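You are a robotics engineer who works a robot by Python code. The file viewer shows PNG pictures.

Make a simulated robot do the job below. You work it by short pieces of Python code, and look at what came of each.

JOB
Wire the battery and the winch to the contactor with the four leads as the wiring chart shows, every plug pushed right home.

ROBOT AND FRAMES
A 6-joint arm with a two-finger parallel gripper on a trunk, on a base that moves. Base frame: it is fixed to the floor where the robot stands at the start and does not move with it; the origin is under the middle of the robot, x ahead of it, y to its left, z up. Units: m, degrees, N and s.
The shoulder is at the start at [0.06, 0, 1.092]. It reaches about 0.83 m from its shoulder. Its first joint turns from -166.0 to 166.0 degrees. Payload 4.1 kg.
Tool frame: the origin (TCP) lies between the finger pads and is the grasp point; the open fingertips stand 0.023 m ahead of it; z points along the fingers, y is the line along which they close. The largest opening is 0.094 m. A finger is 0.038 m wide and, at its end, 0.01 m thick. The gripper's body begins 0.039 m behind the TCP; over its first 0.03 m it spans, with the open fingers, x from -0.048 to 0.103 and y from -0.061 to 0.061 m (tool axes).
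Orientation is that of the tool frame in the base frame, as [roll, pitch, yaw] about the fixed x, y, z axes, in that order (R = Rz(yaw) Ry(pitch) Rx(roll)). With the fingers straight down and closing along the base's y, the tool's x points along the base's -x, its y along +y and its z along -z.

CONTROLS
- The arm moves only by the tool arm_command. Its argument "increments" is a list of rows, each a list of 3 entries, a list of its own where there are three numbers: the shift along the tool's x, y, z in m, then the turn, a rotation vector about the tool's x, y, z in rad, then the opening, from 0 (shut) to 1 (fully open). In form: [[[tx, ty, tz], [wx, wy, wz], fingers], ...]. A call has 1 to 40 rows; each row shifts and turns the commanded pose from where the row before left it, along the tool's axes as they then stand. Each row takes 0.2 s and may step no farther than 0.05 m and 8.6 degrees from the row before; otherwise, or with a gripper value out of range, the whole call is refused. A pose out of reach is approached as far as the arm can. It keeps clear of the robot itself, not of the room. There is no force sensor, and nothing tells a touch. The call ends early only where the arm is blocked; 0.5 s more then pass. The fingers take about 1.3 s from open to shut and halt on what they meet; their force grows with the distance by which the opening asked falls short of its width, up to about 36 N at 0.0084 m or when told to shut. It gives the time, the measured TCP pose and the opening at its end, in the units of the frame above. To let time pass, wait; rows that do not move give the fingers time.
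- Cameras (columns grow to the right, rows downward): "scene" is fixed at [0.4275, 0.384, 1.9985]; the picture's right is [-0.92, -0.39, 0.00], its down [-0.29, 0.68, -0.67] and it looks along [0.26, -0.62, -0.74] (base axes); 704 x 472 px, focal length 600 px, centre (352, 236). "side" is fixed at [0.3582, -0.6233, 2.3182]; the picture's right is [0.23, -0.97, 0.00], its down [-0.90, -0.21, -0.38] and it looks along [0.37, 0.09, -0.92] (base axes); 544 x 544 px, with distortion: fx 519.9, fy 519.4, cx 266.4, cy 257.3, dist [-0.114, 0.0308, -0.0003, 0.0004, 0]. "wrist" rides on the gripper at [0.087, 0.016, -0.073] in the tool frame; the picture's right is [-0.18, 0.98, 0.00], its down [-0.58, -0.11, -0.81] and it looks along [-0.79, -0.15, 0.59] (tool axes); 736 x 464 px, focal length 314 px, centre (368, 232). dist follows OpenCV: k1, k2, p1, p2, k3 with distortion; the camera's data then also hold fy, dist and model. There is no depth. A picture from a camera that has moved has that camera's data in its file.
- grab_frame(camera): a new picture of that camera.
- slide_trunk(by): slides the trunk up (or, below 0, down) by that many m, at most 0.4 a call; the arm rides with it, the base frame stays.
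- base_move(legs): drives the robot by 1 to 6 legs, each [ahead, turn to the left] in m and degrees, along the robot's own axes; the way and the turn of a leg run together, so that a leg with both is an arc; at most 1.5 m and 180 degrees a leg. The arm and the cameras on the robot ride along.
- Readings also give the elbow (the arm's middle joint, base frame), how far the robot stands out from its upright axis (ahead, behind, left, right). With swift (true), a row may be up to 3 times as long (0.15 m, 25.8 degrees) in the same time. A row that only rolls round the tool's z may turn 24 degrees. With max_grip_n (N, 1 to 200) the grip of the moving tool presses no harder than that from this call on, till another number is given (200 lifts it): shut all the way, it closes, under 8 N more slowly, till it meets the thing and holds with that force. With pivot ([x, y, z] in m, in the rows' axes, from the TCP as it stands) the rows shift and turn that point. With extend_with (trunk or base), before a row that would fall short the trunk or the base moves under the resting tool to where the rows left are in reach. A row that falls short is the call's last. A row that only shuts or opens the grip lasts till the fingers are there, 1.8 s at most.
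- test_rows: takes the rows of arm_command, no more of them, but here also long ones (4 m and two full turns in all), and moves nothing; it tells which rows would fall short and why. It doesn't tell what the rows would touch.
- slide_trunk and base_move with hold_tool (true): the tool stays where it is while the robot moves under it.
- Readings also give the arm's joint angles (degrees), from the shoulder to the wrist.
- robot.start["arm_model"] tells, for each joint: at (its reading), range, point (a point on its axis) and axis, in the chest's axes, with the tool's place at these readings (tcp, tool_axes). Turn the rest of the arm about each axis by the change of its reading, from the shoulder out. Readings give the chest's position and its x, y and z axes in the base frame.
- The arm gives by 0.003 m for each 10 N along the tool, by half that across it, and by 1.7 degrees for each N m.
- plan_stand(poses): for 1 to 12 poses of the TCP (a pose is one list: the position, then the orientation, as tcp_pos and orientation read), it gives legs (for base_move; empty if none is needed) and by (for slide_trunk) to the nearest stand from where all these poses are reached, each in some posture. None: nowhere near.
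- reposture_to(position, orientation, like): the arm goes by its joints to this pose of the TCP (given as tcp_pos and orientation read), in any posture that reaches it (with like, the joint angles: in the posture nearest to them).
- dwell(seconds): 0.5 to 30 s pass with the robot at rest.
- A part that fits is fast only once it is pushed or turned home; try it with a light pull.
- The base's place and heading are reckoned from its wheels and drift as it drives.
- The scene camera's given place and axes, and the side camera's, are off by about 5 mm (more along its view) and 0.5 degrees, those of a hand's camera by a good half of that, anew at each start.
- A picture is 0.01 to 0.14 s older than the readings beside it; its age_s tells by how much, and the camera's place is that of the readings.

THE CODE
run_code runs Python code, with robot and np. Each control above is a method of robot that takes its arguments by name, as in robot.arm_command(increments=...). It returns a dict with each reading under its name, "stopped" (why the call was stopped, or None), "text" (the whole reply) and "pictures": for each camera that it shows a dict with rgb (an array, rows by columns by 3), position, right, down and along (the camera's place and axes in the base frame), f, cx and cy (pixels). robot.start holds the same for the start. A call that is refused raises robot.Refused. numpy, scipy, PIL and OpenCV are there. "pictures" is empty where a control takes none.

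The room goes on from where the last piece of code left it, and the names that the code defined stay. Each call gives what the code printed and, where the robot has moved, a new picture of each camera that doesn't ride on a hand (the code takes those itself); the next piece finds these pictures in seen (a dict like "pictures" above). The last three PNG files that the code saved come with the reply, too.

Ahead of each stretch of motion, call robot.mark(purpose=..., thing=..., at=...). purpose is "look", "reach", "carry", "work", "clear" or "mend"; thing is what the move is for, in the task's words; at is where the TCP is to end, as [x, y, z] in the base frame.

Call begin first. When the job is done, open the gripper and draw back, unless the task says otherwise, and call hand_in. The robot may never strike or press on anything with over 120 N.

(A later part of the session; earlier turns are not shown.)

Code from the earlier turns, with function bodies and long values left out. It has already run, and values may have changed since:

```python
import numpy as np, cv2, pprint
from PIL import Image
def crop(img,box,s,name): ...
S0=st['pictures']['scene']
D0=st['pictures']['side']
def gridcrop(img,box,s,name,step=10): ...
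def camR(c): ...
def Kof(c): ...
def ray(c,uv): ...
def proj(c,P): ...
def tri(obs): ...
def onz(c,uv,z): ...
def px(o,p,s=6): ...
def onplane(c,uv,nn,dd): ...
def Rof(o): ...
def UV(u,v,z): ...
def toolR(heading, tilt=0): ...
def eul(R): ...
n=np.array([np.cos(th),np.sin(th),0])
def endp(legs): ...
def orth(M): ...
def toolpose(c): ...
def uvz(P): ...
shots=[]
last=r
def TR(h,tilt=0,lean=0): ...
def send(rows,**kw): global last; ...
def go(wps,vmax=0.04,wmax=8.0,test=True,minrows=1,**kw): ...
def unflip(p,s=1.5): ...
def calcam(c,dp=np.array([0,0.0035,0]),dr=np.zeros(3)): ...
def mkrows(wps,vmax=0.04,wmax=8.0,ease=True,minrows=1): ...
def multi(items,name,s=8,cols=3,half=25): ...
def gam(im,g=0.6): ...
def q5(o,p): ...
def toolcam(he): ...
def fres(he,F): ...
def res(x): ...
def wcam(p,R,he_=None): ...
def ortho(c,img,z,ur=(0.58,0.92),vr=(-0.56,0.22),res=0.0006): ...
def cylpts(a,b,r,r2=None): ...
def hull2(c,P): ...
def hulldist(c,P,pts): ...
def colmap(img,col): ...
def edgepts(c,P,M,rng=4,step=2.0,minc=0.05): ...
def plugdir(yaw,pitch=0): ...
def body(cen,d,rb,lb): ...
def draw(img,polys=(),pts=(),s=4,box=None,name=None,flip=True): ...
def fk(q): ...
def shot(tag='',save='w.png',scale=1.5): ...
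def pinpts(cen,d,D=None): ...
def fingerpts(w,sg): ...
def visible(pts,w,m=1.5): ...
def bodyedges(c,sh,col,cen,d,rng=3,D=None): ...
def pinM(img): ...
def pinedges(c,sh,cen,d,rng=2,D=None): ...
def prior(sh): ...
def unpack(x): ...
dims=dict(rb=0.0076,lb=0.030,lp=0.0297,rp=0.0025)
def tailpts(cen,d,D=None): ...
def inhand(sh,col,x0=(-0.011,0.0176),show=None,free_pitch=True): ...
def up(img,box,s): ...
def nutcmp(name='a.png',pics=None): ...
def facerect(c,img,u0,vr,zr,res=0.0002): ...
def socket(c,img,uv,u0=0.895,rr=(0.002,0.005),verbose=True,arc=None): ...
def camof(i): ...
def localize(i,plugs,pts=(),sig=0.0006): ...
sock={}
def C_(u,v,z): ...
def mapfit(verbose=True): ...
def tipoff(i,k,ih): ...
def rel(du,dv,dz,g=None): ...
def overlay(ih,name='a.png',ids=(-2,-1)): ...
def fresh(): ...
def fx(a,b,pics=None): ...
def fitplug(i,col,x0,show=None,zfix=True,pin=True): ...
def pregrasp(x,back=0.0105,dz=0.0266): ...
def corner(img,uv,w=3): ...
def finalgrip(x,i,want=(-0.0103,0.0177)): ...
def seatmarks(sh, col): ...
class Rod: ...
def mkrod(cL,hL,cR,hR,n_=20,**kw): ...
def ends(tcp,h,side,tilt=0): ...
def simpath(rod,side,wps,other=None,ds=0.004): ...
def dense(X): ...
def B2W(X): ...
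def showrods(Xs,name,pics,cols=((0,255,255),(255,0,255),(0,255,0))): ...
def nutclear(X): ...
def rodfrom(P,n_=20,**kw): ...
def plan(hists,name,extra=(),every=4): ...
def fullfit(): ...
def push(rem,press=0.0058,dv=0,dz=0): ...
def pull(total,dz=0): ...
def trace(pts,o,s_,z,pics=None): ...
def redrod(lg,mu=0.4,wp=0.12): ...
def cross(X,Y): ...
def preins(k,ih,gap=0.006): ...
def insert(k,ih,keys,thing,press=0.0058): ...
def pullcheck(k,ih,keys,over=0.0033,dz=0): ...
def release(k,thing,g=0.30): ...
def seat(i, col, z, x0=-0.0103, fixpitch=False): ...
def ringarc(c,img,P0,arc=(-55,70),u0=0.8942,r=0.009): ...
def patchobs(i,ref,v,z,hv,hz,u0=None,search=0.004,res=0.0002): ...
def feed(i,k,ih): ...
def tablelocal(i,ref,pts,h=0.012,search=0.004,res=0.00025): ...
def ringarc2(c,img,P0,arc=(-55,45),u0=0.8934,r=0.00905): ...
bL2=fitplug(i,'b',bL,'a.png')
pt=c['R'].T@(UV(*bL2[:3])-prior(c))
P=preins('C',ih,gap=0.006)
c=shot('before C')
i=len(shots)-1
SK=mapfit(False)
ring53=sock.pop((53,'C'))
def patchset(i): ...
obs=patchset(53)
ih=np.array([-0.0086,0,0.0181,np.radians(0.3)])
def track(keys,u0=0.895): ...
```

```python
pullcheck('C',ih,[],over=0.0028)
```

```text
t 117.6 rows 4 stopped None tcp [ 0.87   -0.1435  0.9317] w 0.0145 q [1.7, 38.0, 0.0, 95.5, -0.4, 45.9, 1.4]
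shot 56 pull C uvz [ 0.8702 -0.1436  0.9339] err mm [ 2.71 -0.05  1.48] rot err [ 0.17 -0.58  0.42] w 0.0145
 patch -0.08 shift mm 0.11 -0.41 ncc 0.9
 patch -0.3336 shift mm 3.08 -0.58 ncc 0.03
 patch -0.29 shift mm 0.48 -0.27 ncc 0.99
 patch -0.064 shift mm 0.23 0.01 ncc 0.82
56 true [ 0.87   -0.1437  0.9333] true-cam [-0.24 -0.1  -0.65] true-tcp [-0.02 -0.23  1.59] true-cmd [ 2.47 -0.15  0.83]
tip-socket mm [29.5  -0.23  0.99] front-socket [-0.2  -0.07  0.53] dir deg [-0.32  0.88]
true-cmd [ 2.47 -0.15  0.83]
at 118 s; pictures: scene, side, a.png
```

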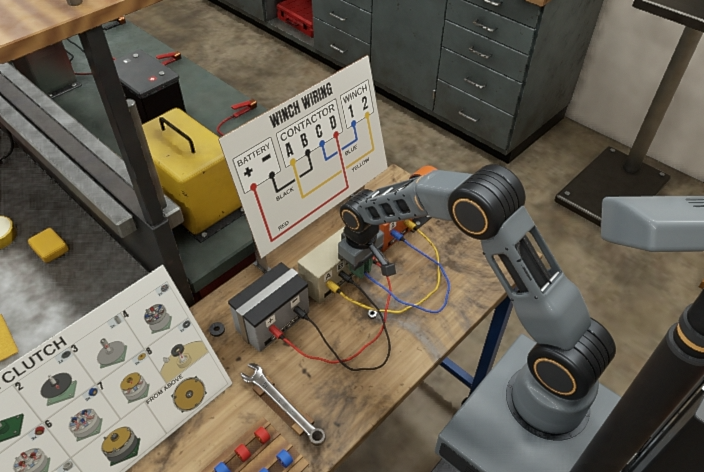

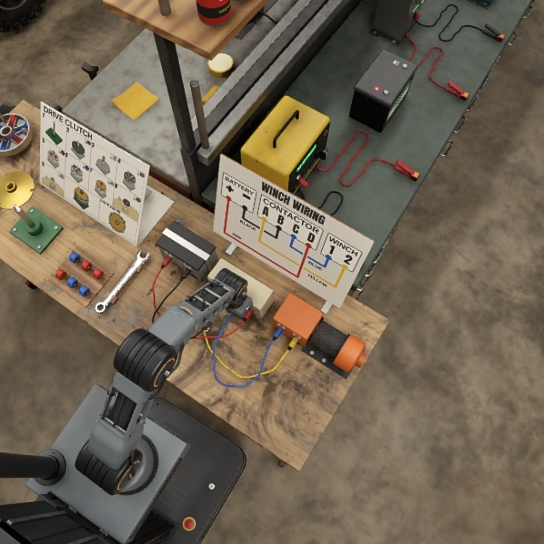

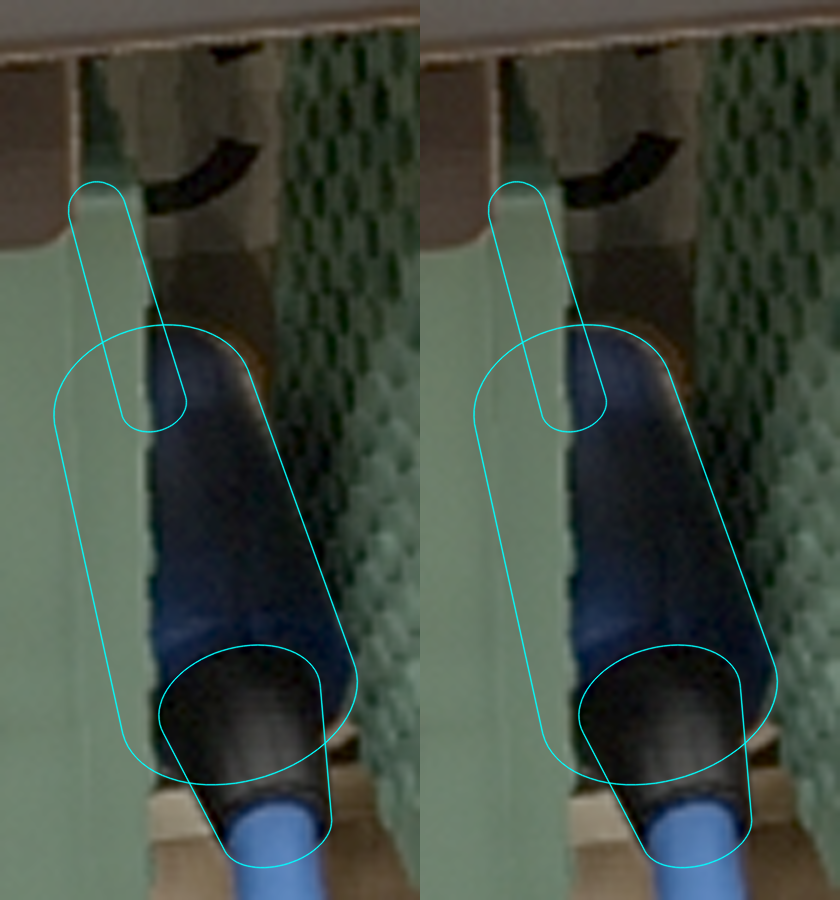

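```python
robot.mark(purpose='clear',thing='blue plug in contactor socket C',at=UV(0.72,-0.144,1.05).round(3).tolist())
send([rel(0.002,0,0,0.0),rel(0,0,0,0.26)])
go([(C_(0.864,-0.144,0.968),TR(0),0.26),(C_(0.82,-0.144,1.01),TR(0),1.0),(C_(0.72,-0.144,1.05),TR(0),1.0)],vmax=0.04)
c=shot('done',scale=1.8); i=len(shots)-1; F_=fresh(); nutcmp('a.png',F_)
cc=camof(i); polys=[hull2(cc,body(UV(*(SK[k]-[0.015,0,0])),n,dims['rb'],dims['lb']))[0] for k in SK]
draw(c['rgb'],polys,(),2.4,(60,100,700,300),'b.png')
```

```text
t 118.6 rows 2 stopped None tcp [ 0.8689 -0.142   0.9309] w 0.0244 q [1.6, 38.5, 0.0, 94.8, -0.3, 46.8, 1.0]
test: every row is in reach
t 120.5 rows 7 stopped None tcp [ 0.7197 -0.1436  1.0496] w 0.0939 q [1.6, 3.1, 0.0, 124.2, -0.1, 52.9, 0.8]
shot 57 done uvz [ 0.719  -0.1439  1.0511] err mm [-1.99  0.95 -0.36] rot err [ 0.    0.18 -0.2 ] w 0.0939
at 120 s; pictures: scene, side, w.png, a.png, b.png
```

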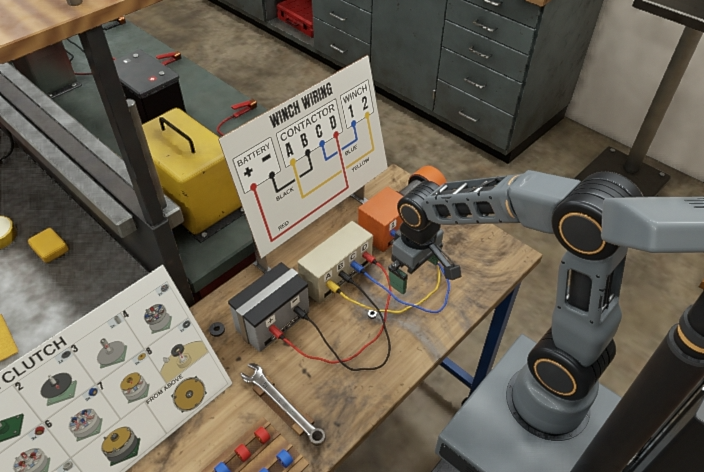

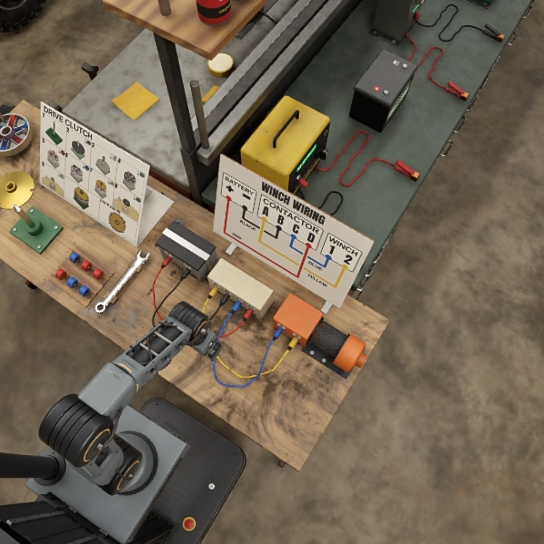

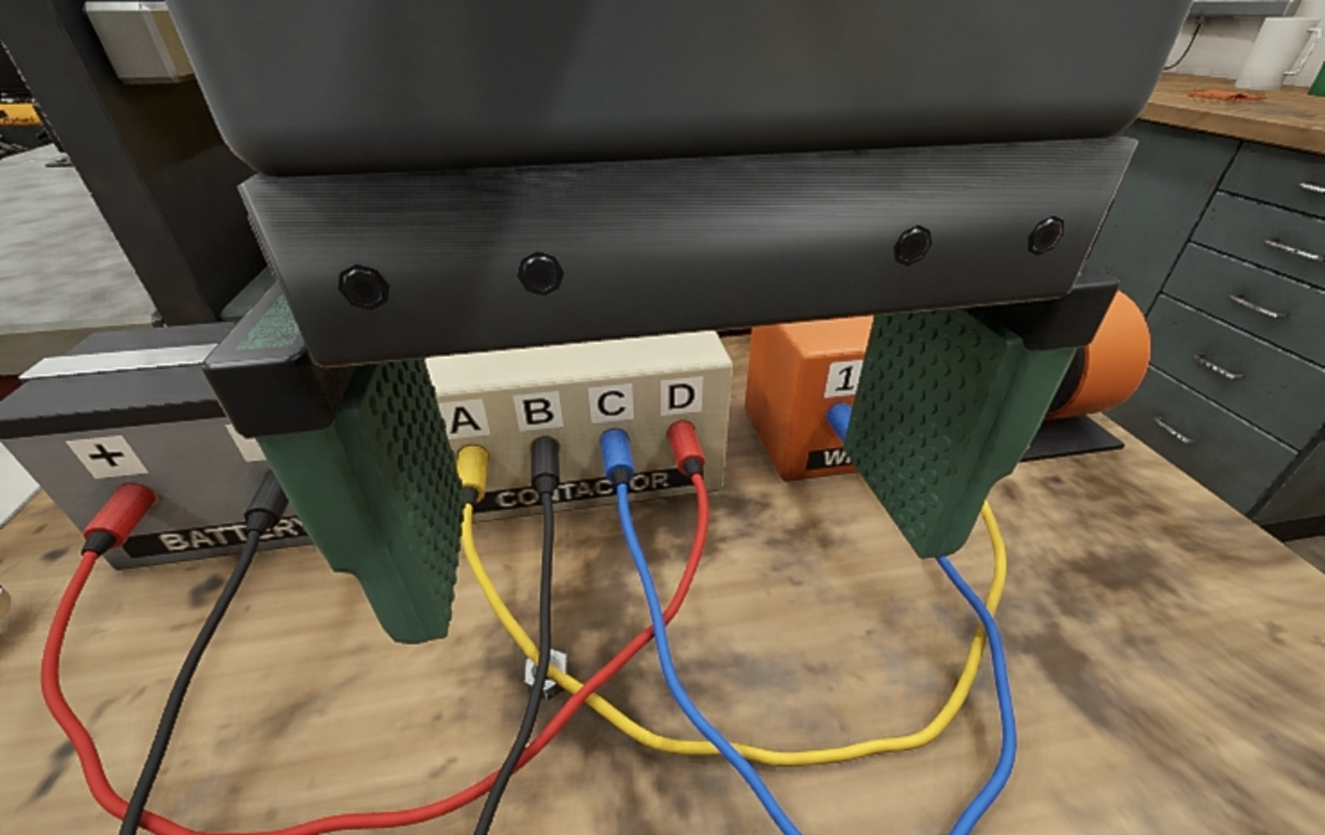

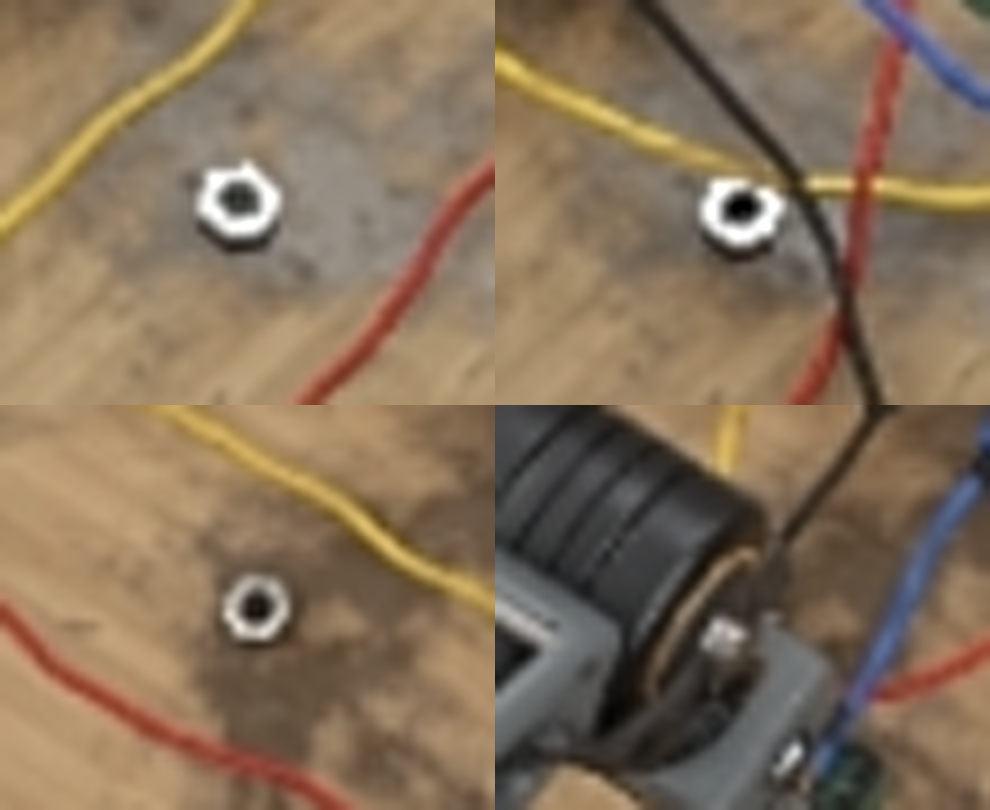

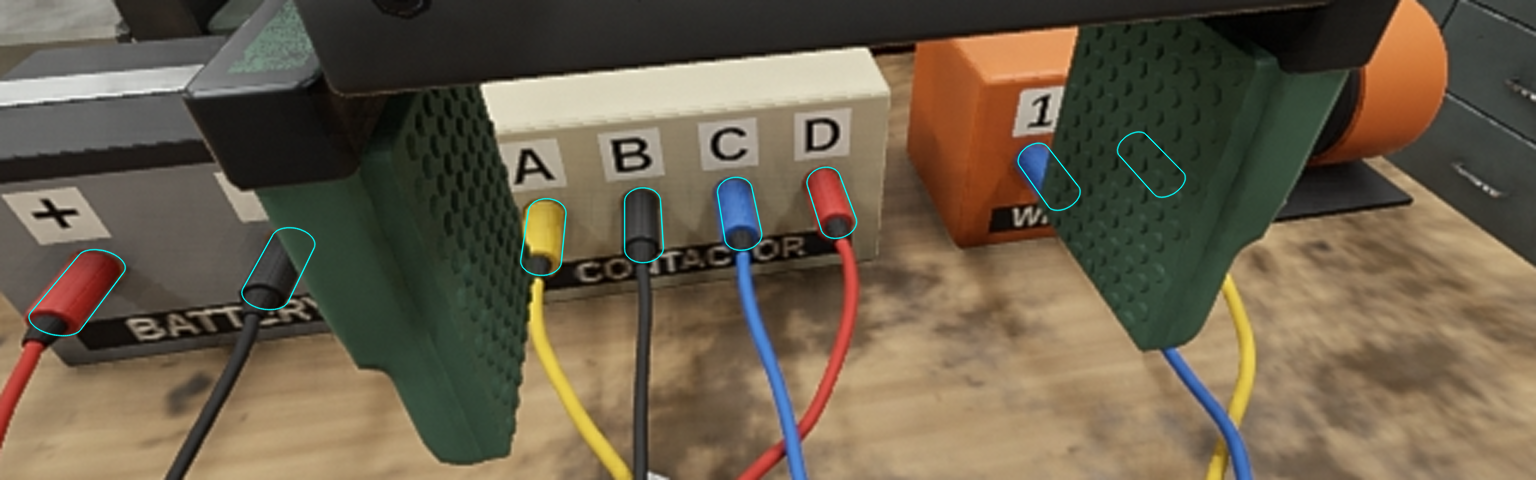

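```python
gridcrop(F_['side']['rgb'],(140,150,380,400),4.5,'a.png')
dd=[np.abs(cv2.GaussianBlur(F_[k]['rgb'].astype(np.float32),(0,0),1)-cv2.GaussianBlur(p['rgb'].astype(np.float32),(0,0),1)).max(2) for k,p in (('scene',S0),('side',D0))]
Image.fromarray(np.clip(np.hstack([dd[0],dd[1][:472]])*4,0,255).astype(np.uint8)).save('b.png')
```

```text
at 120 s; pictures: a.png, b.png
```

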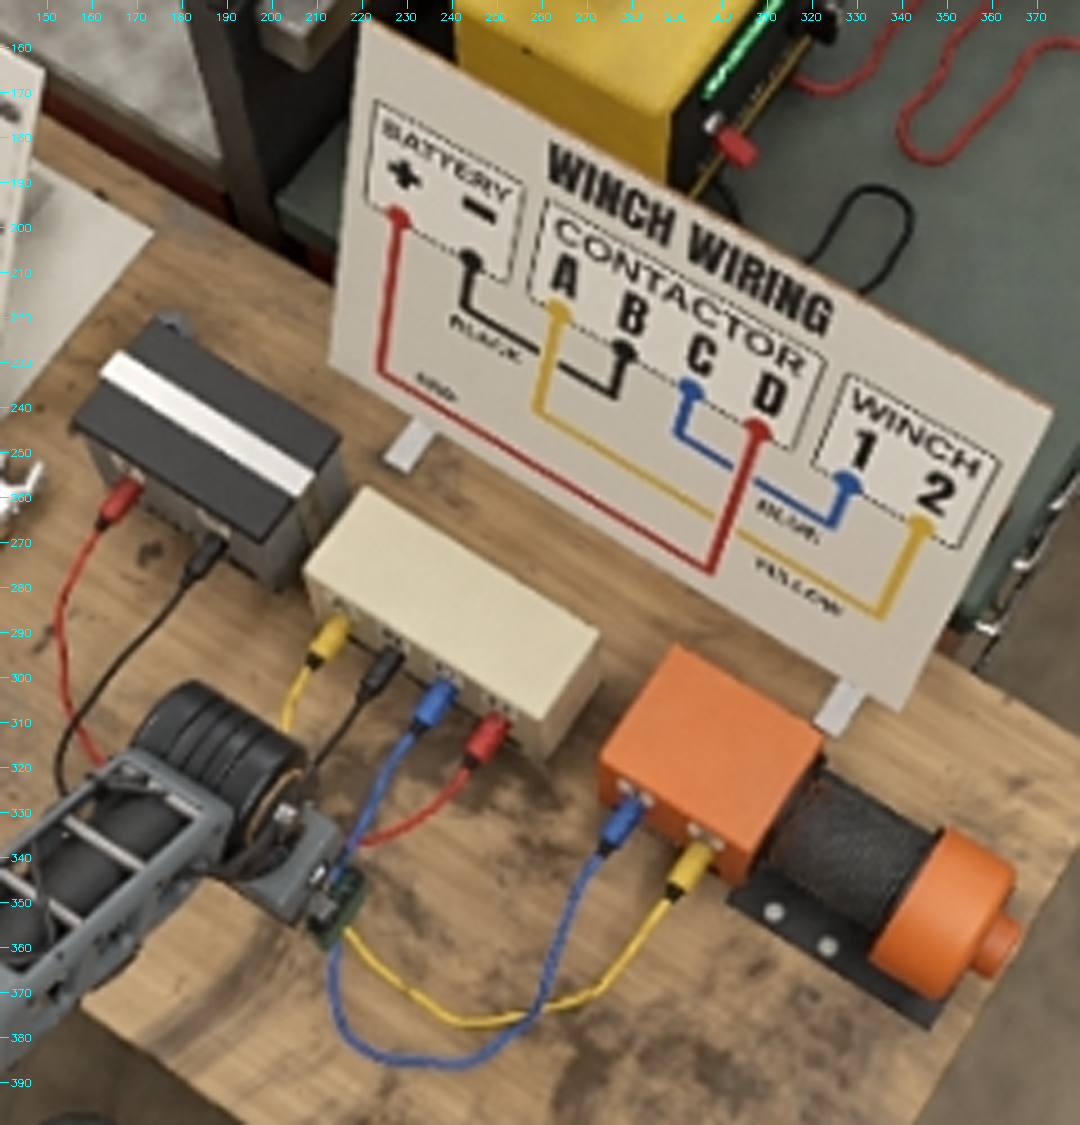

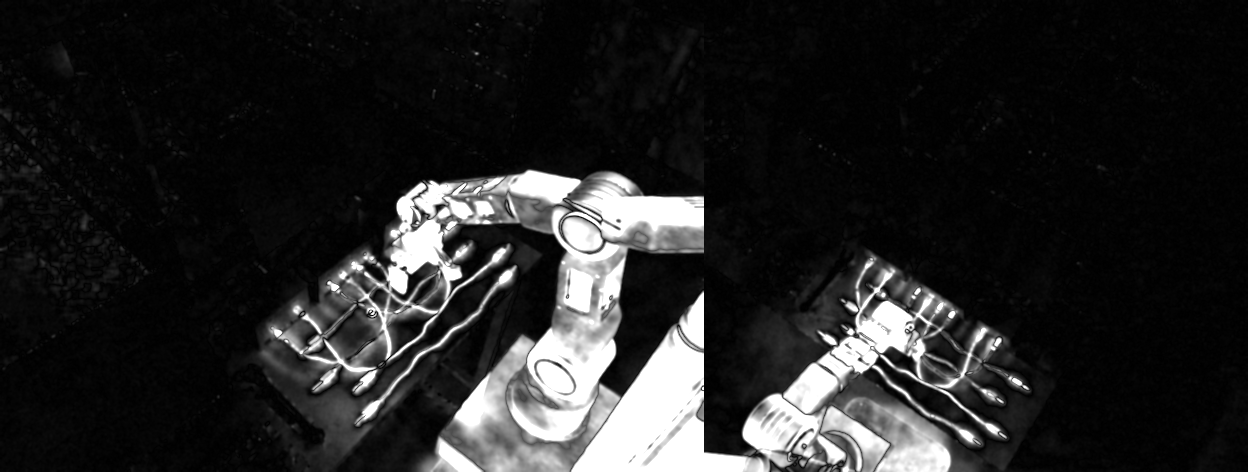

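Request:
hand_in()

```text
Handed in.
```

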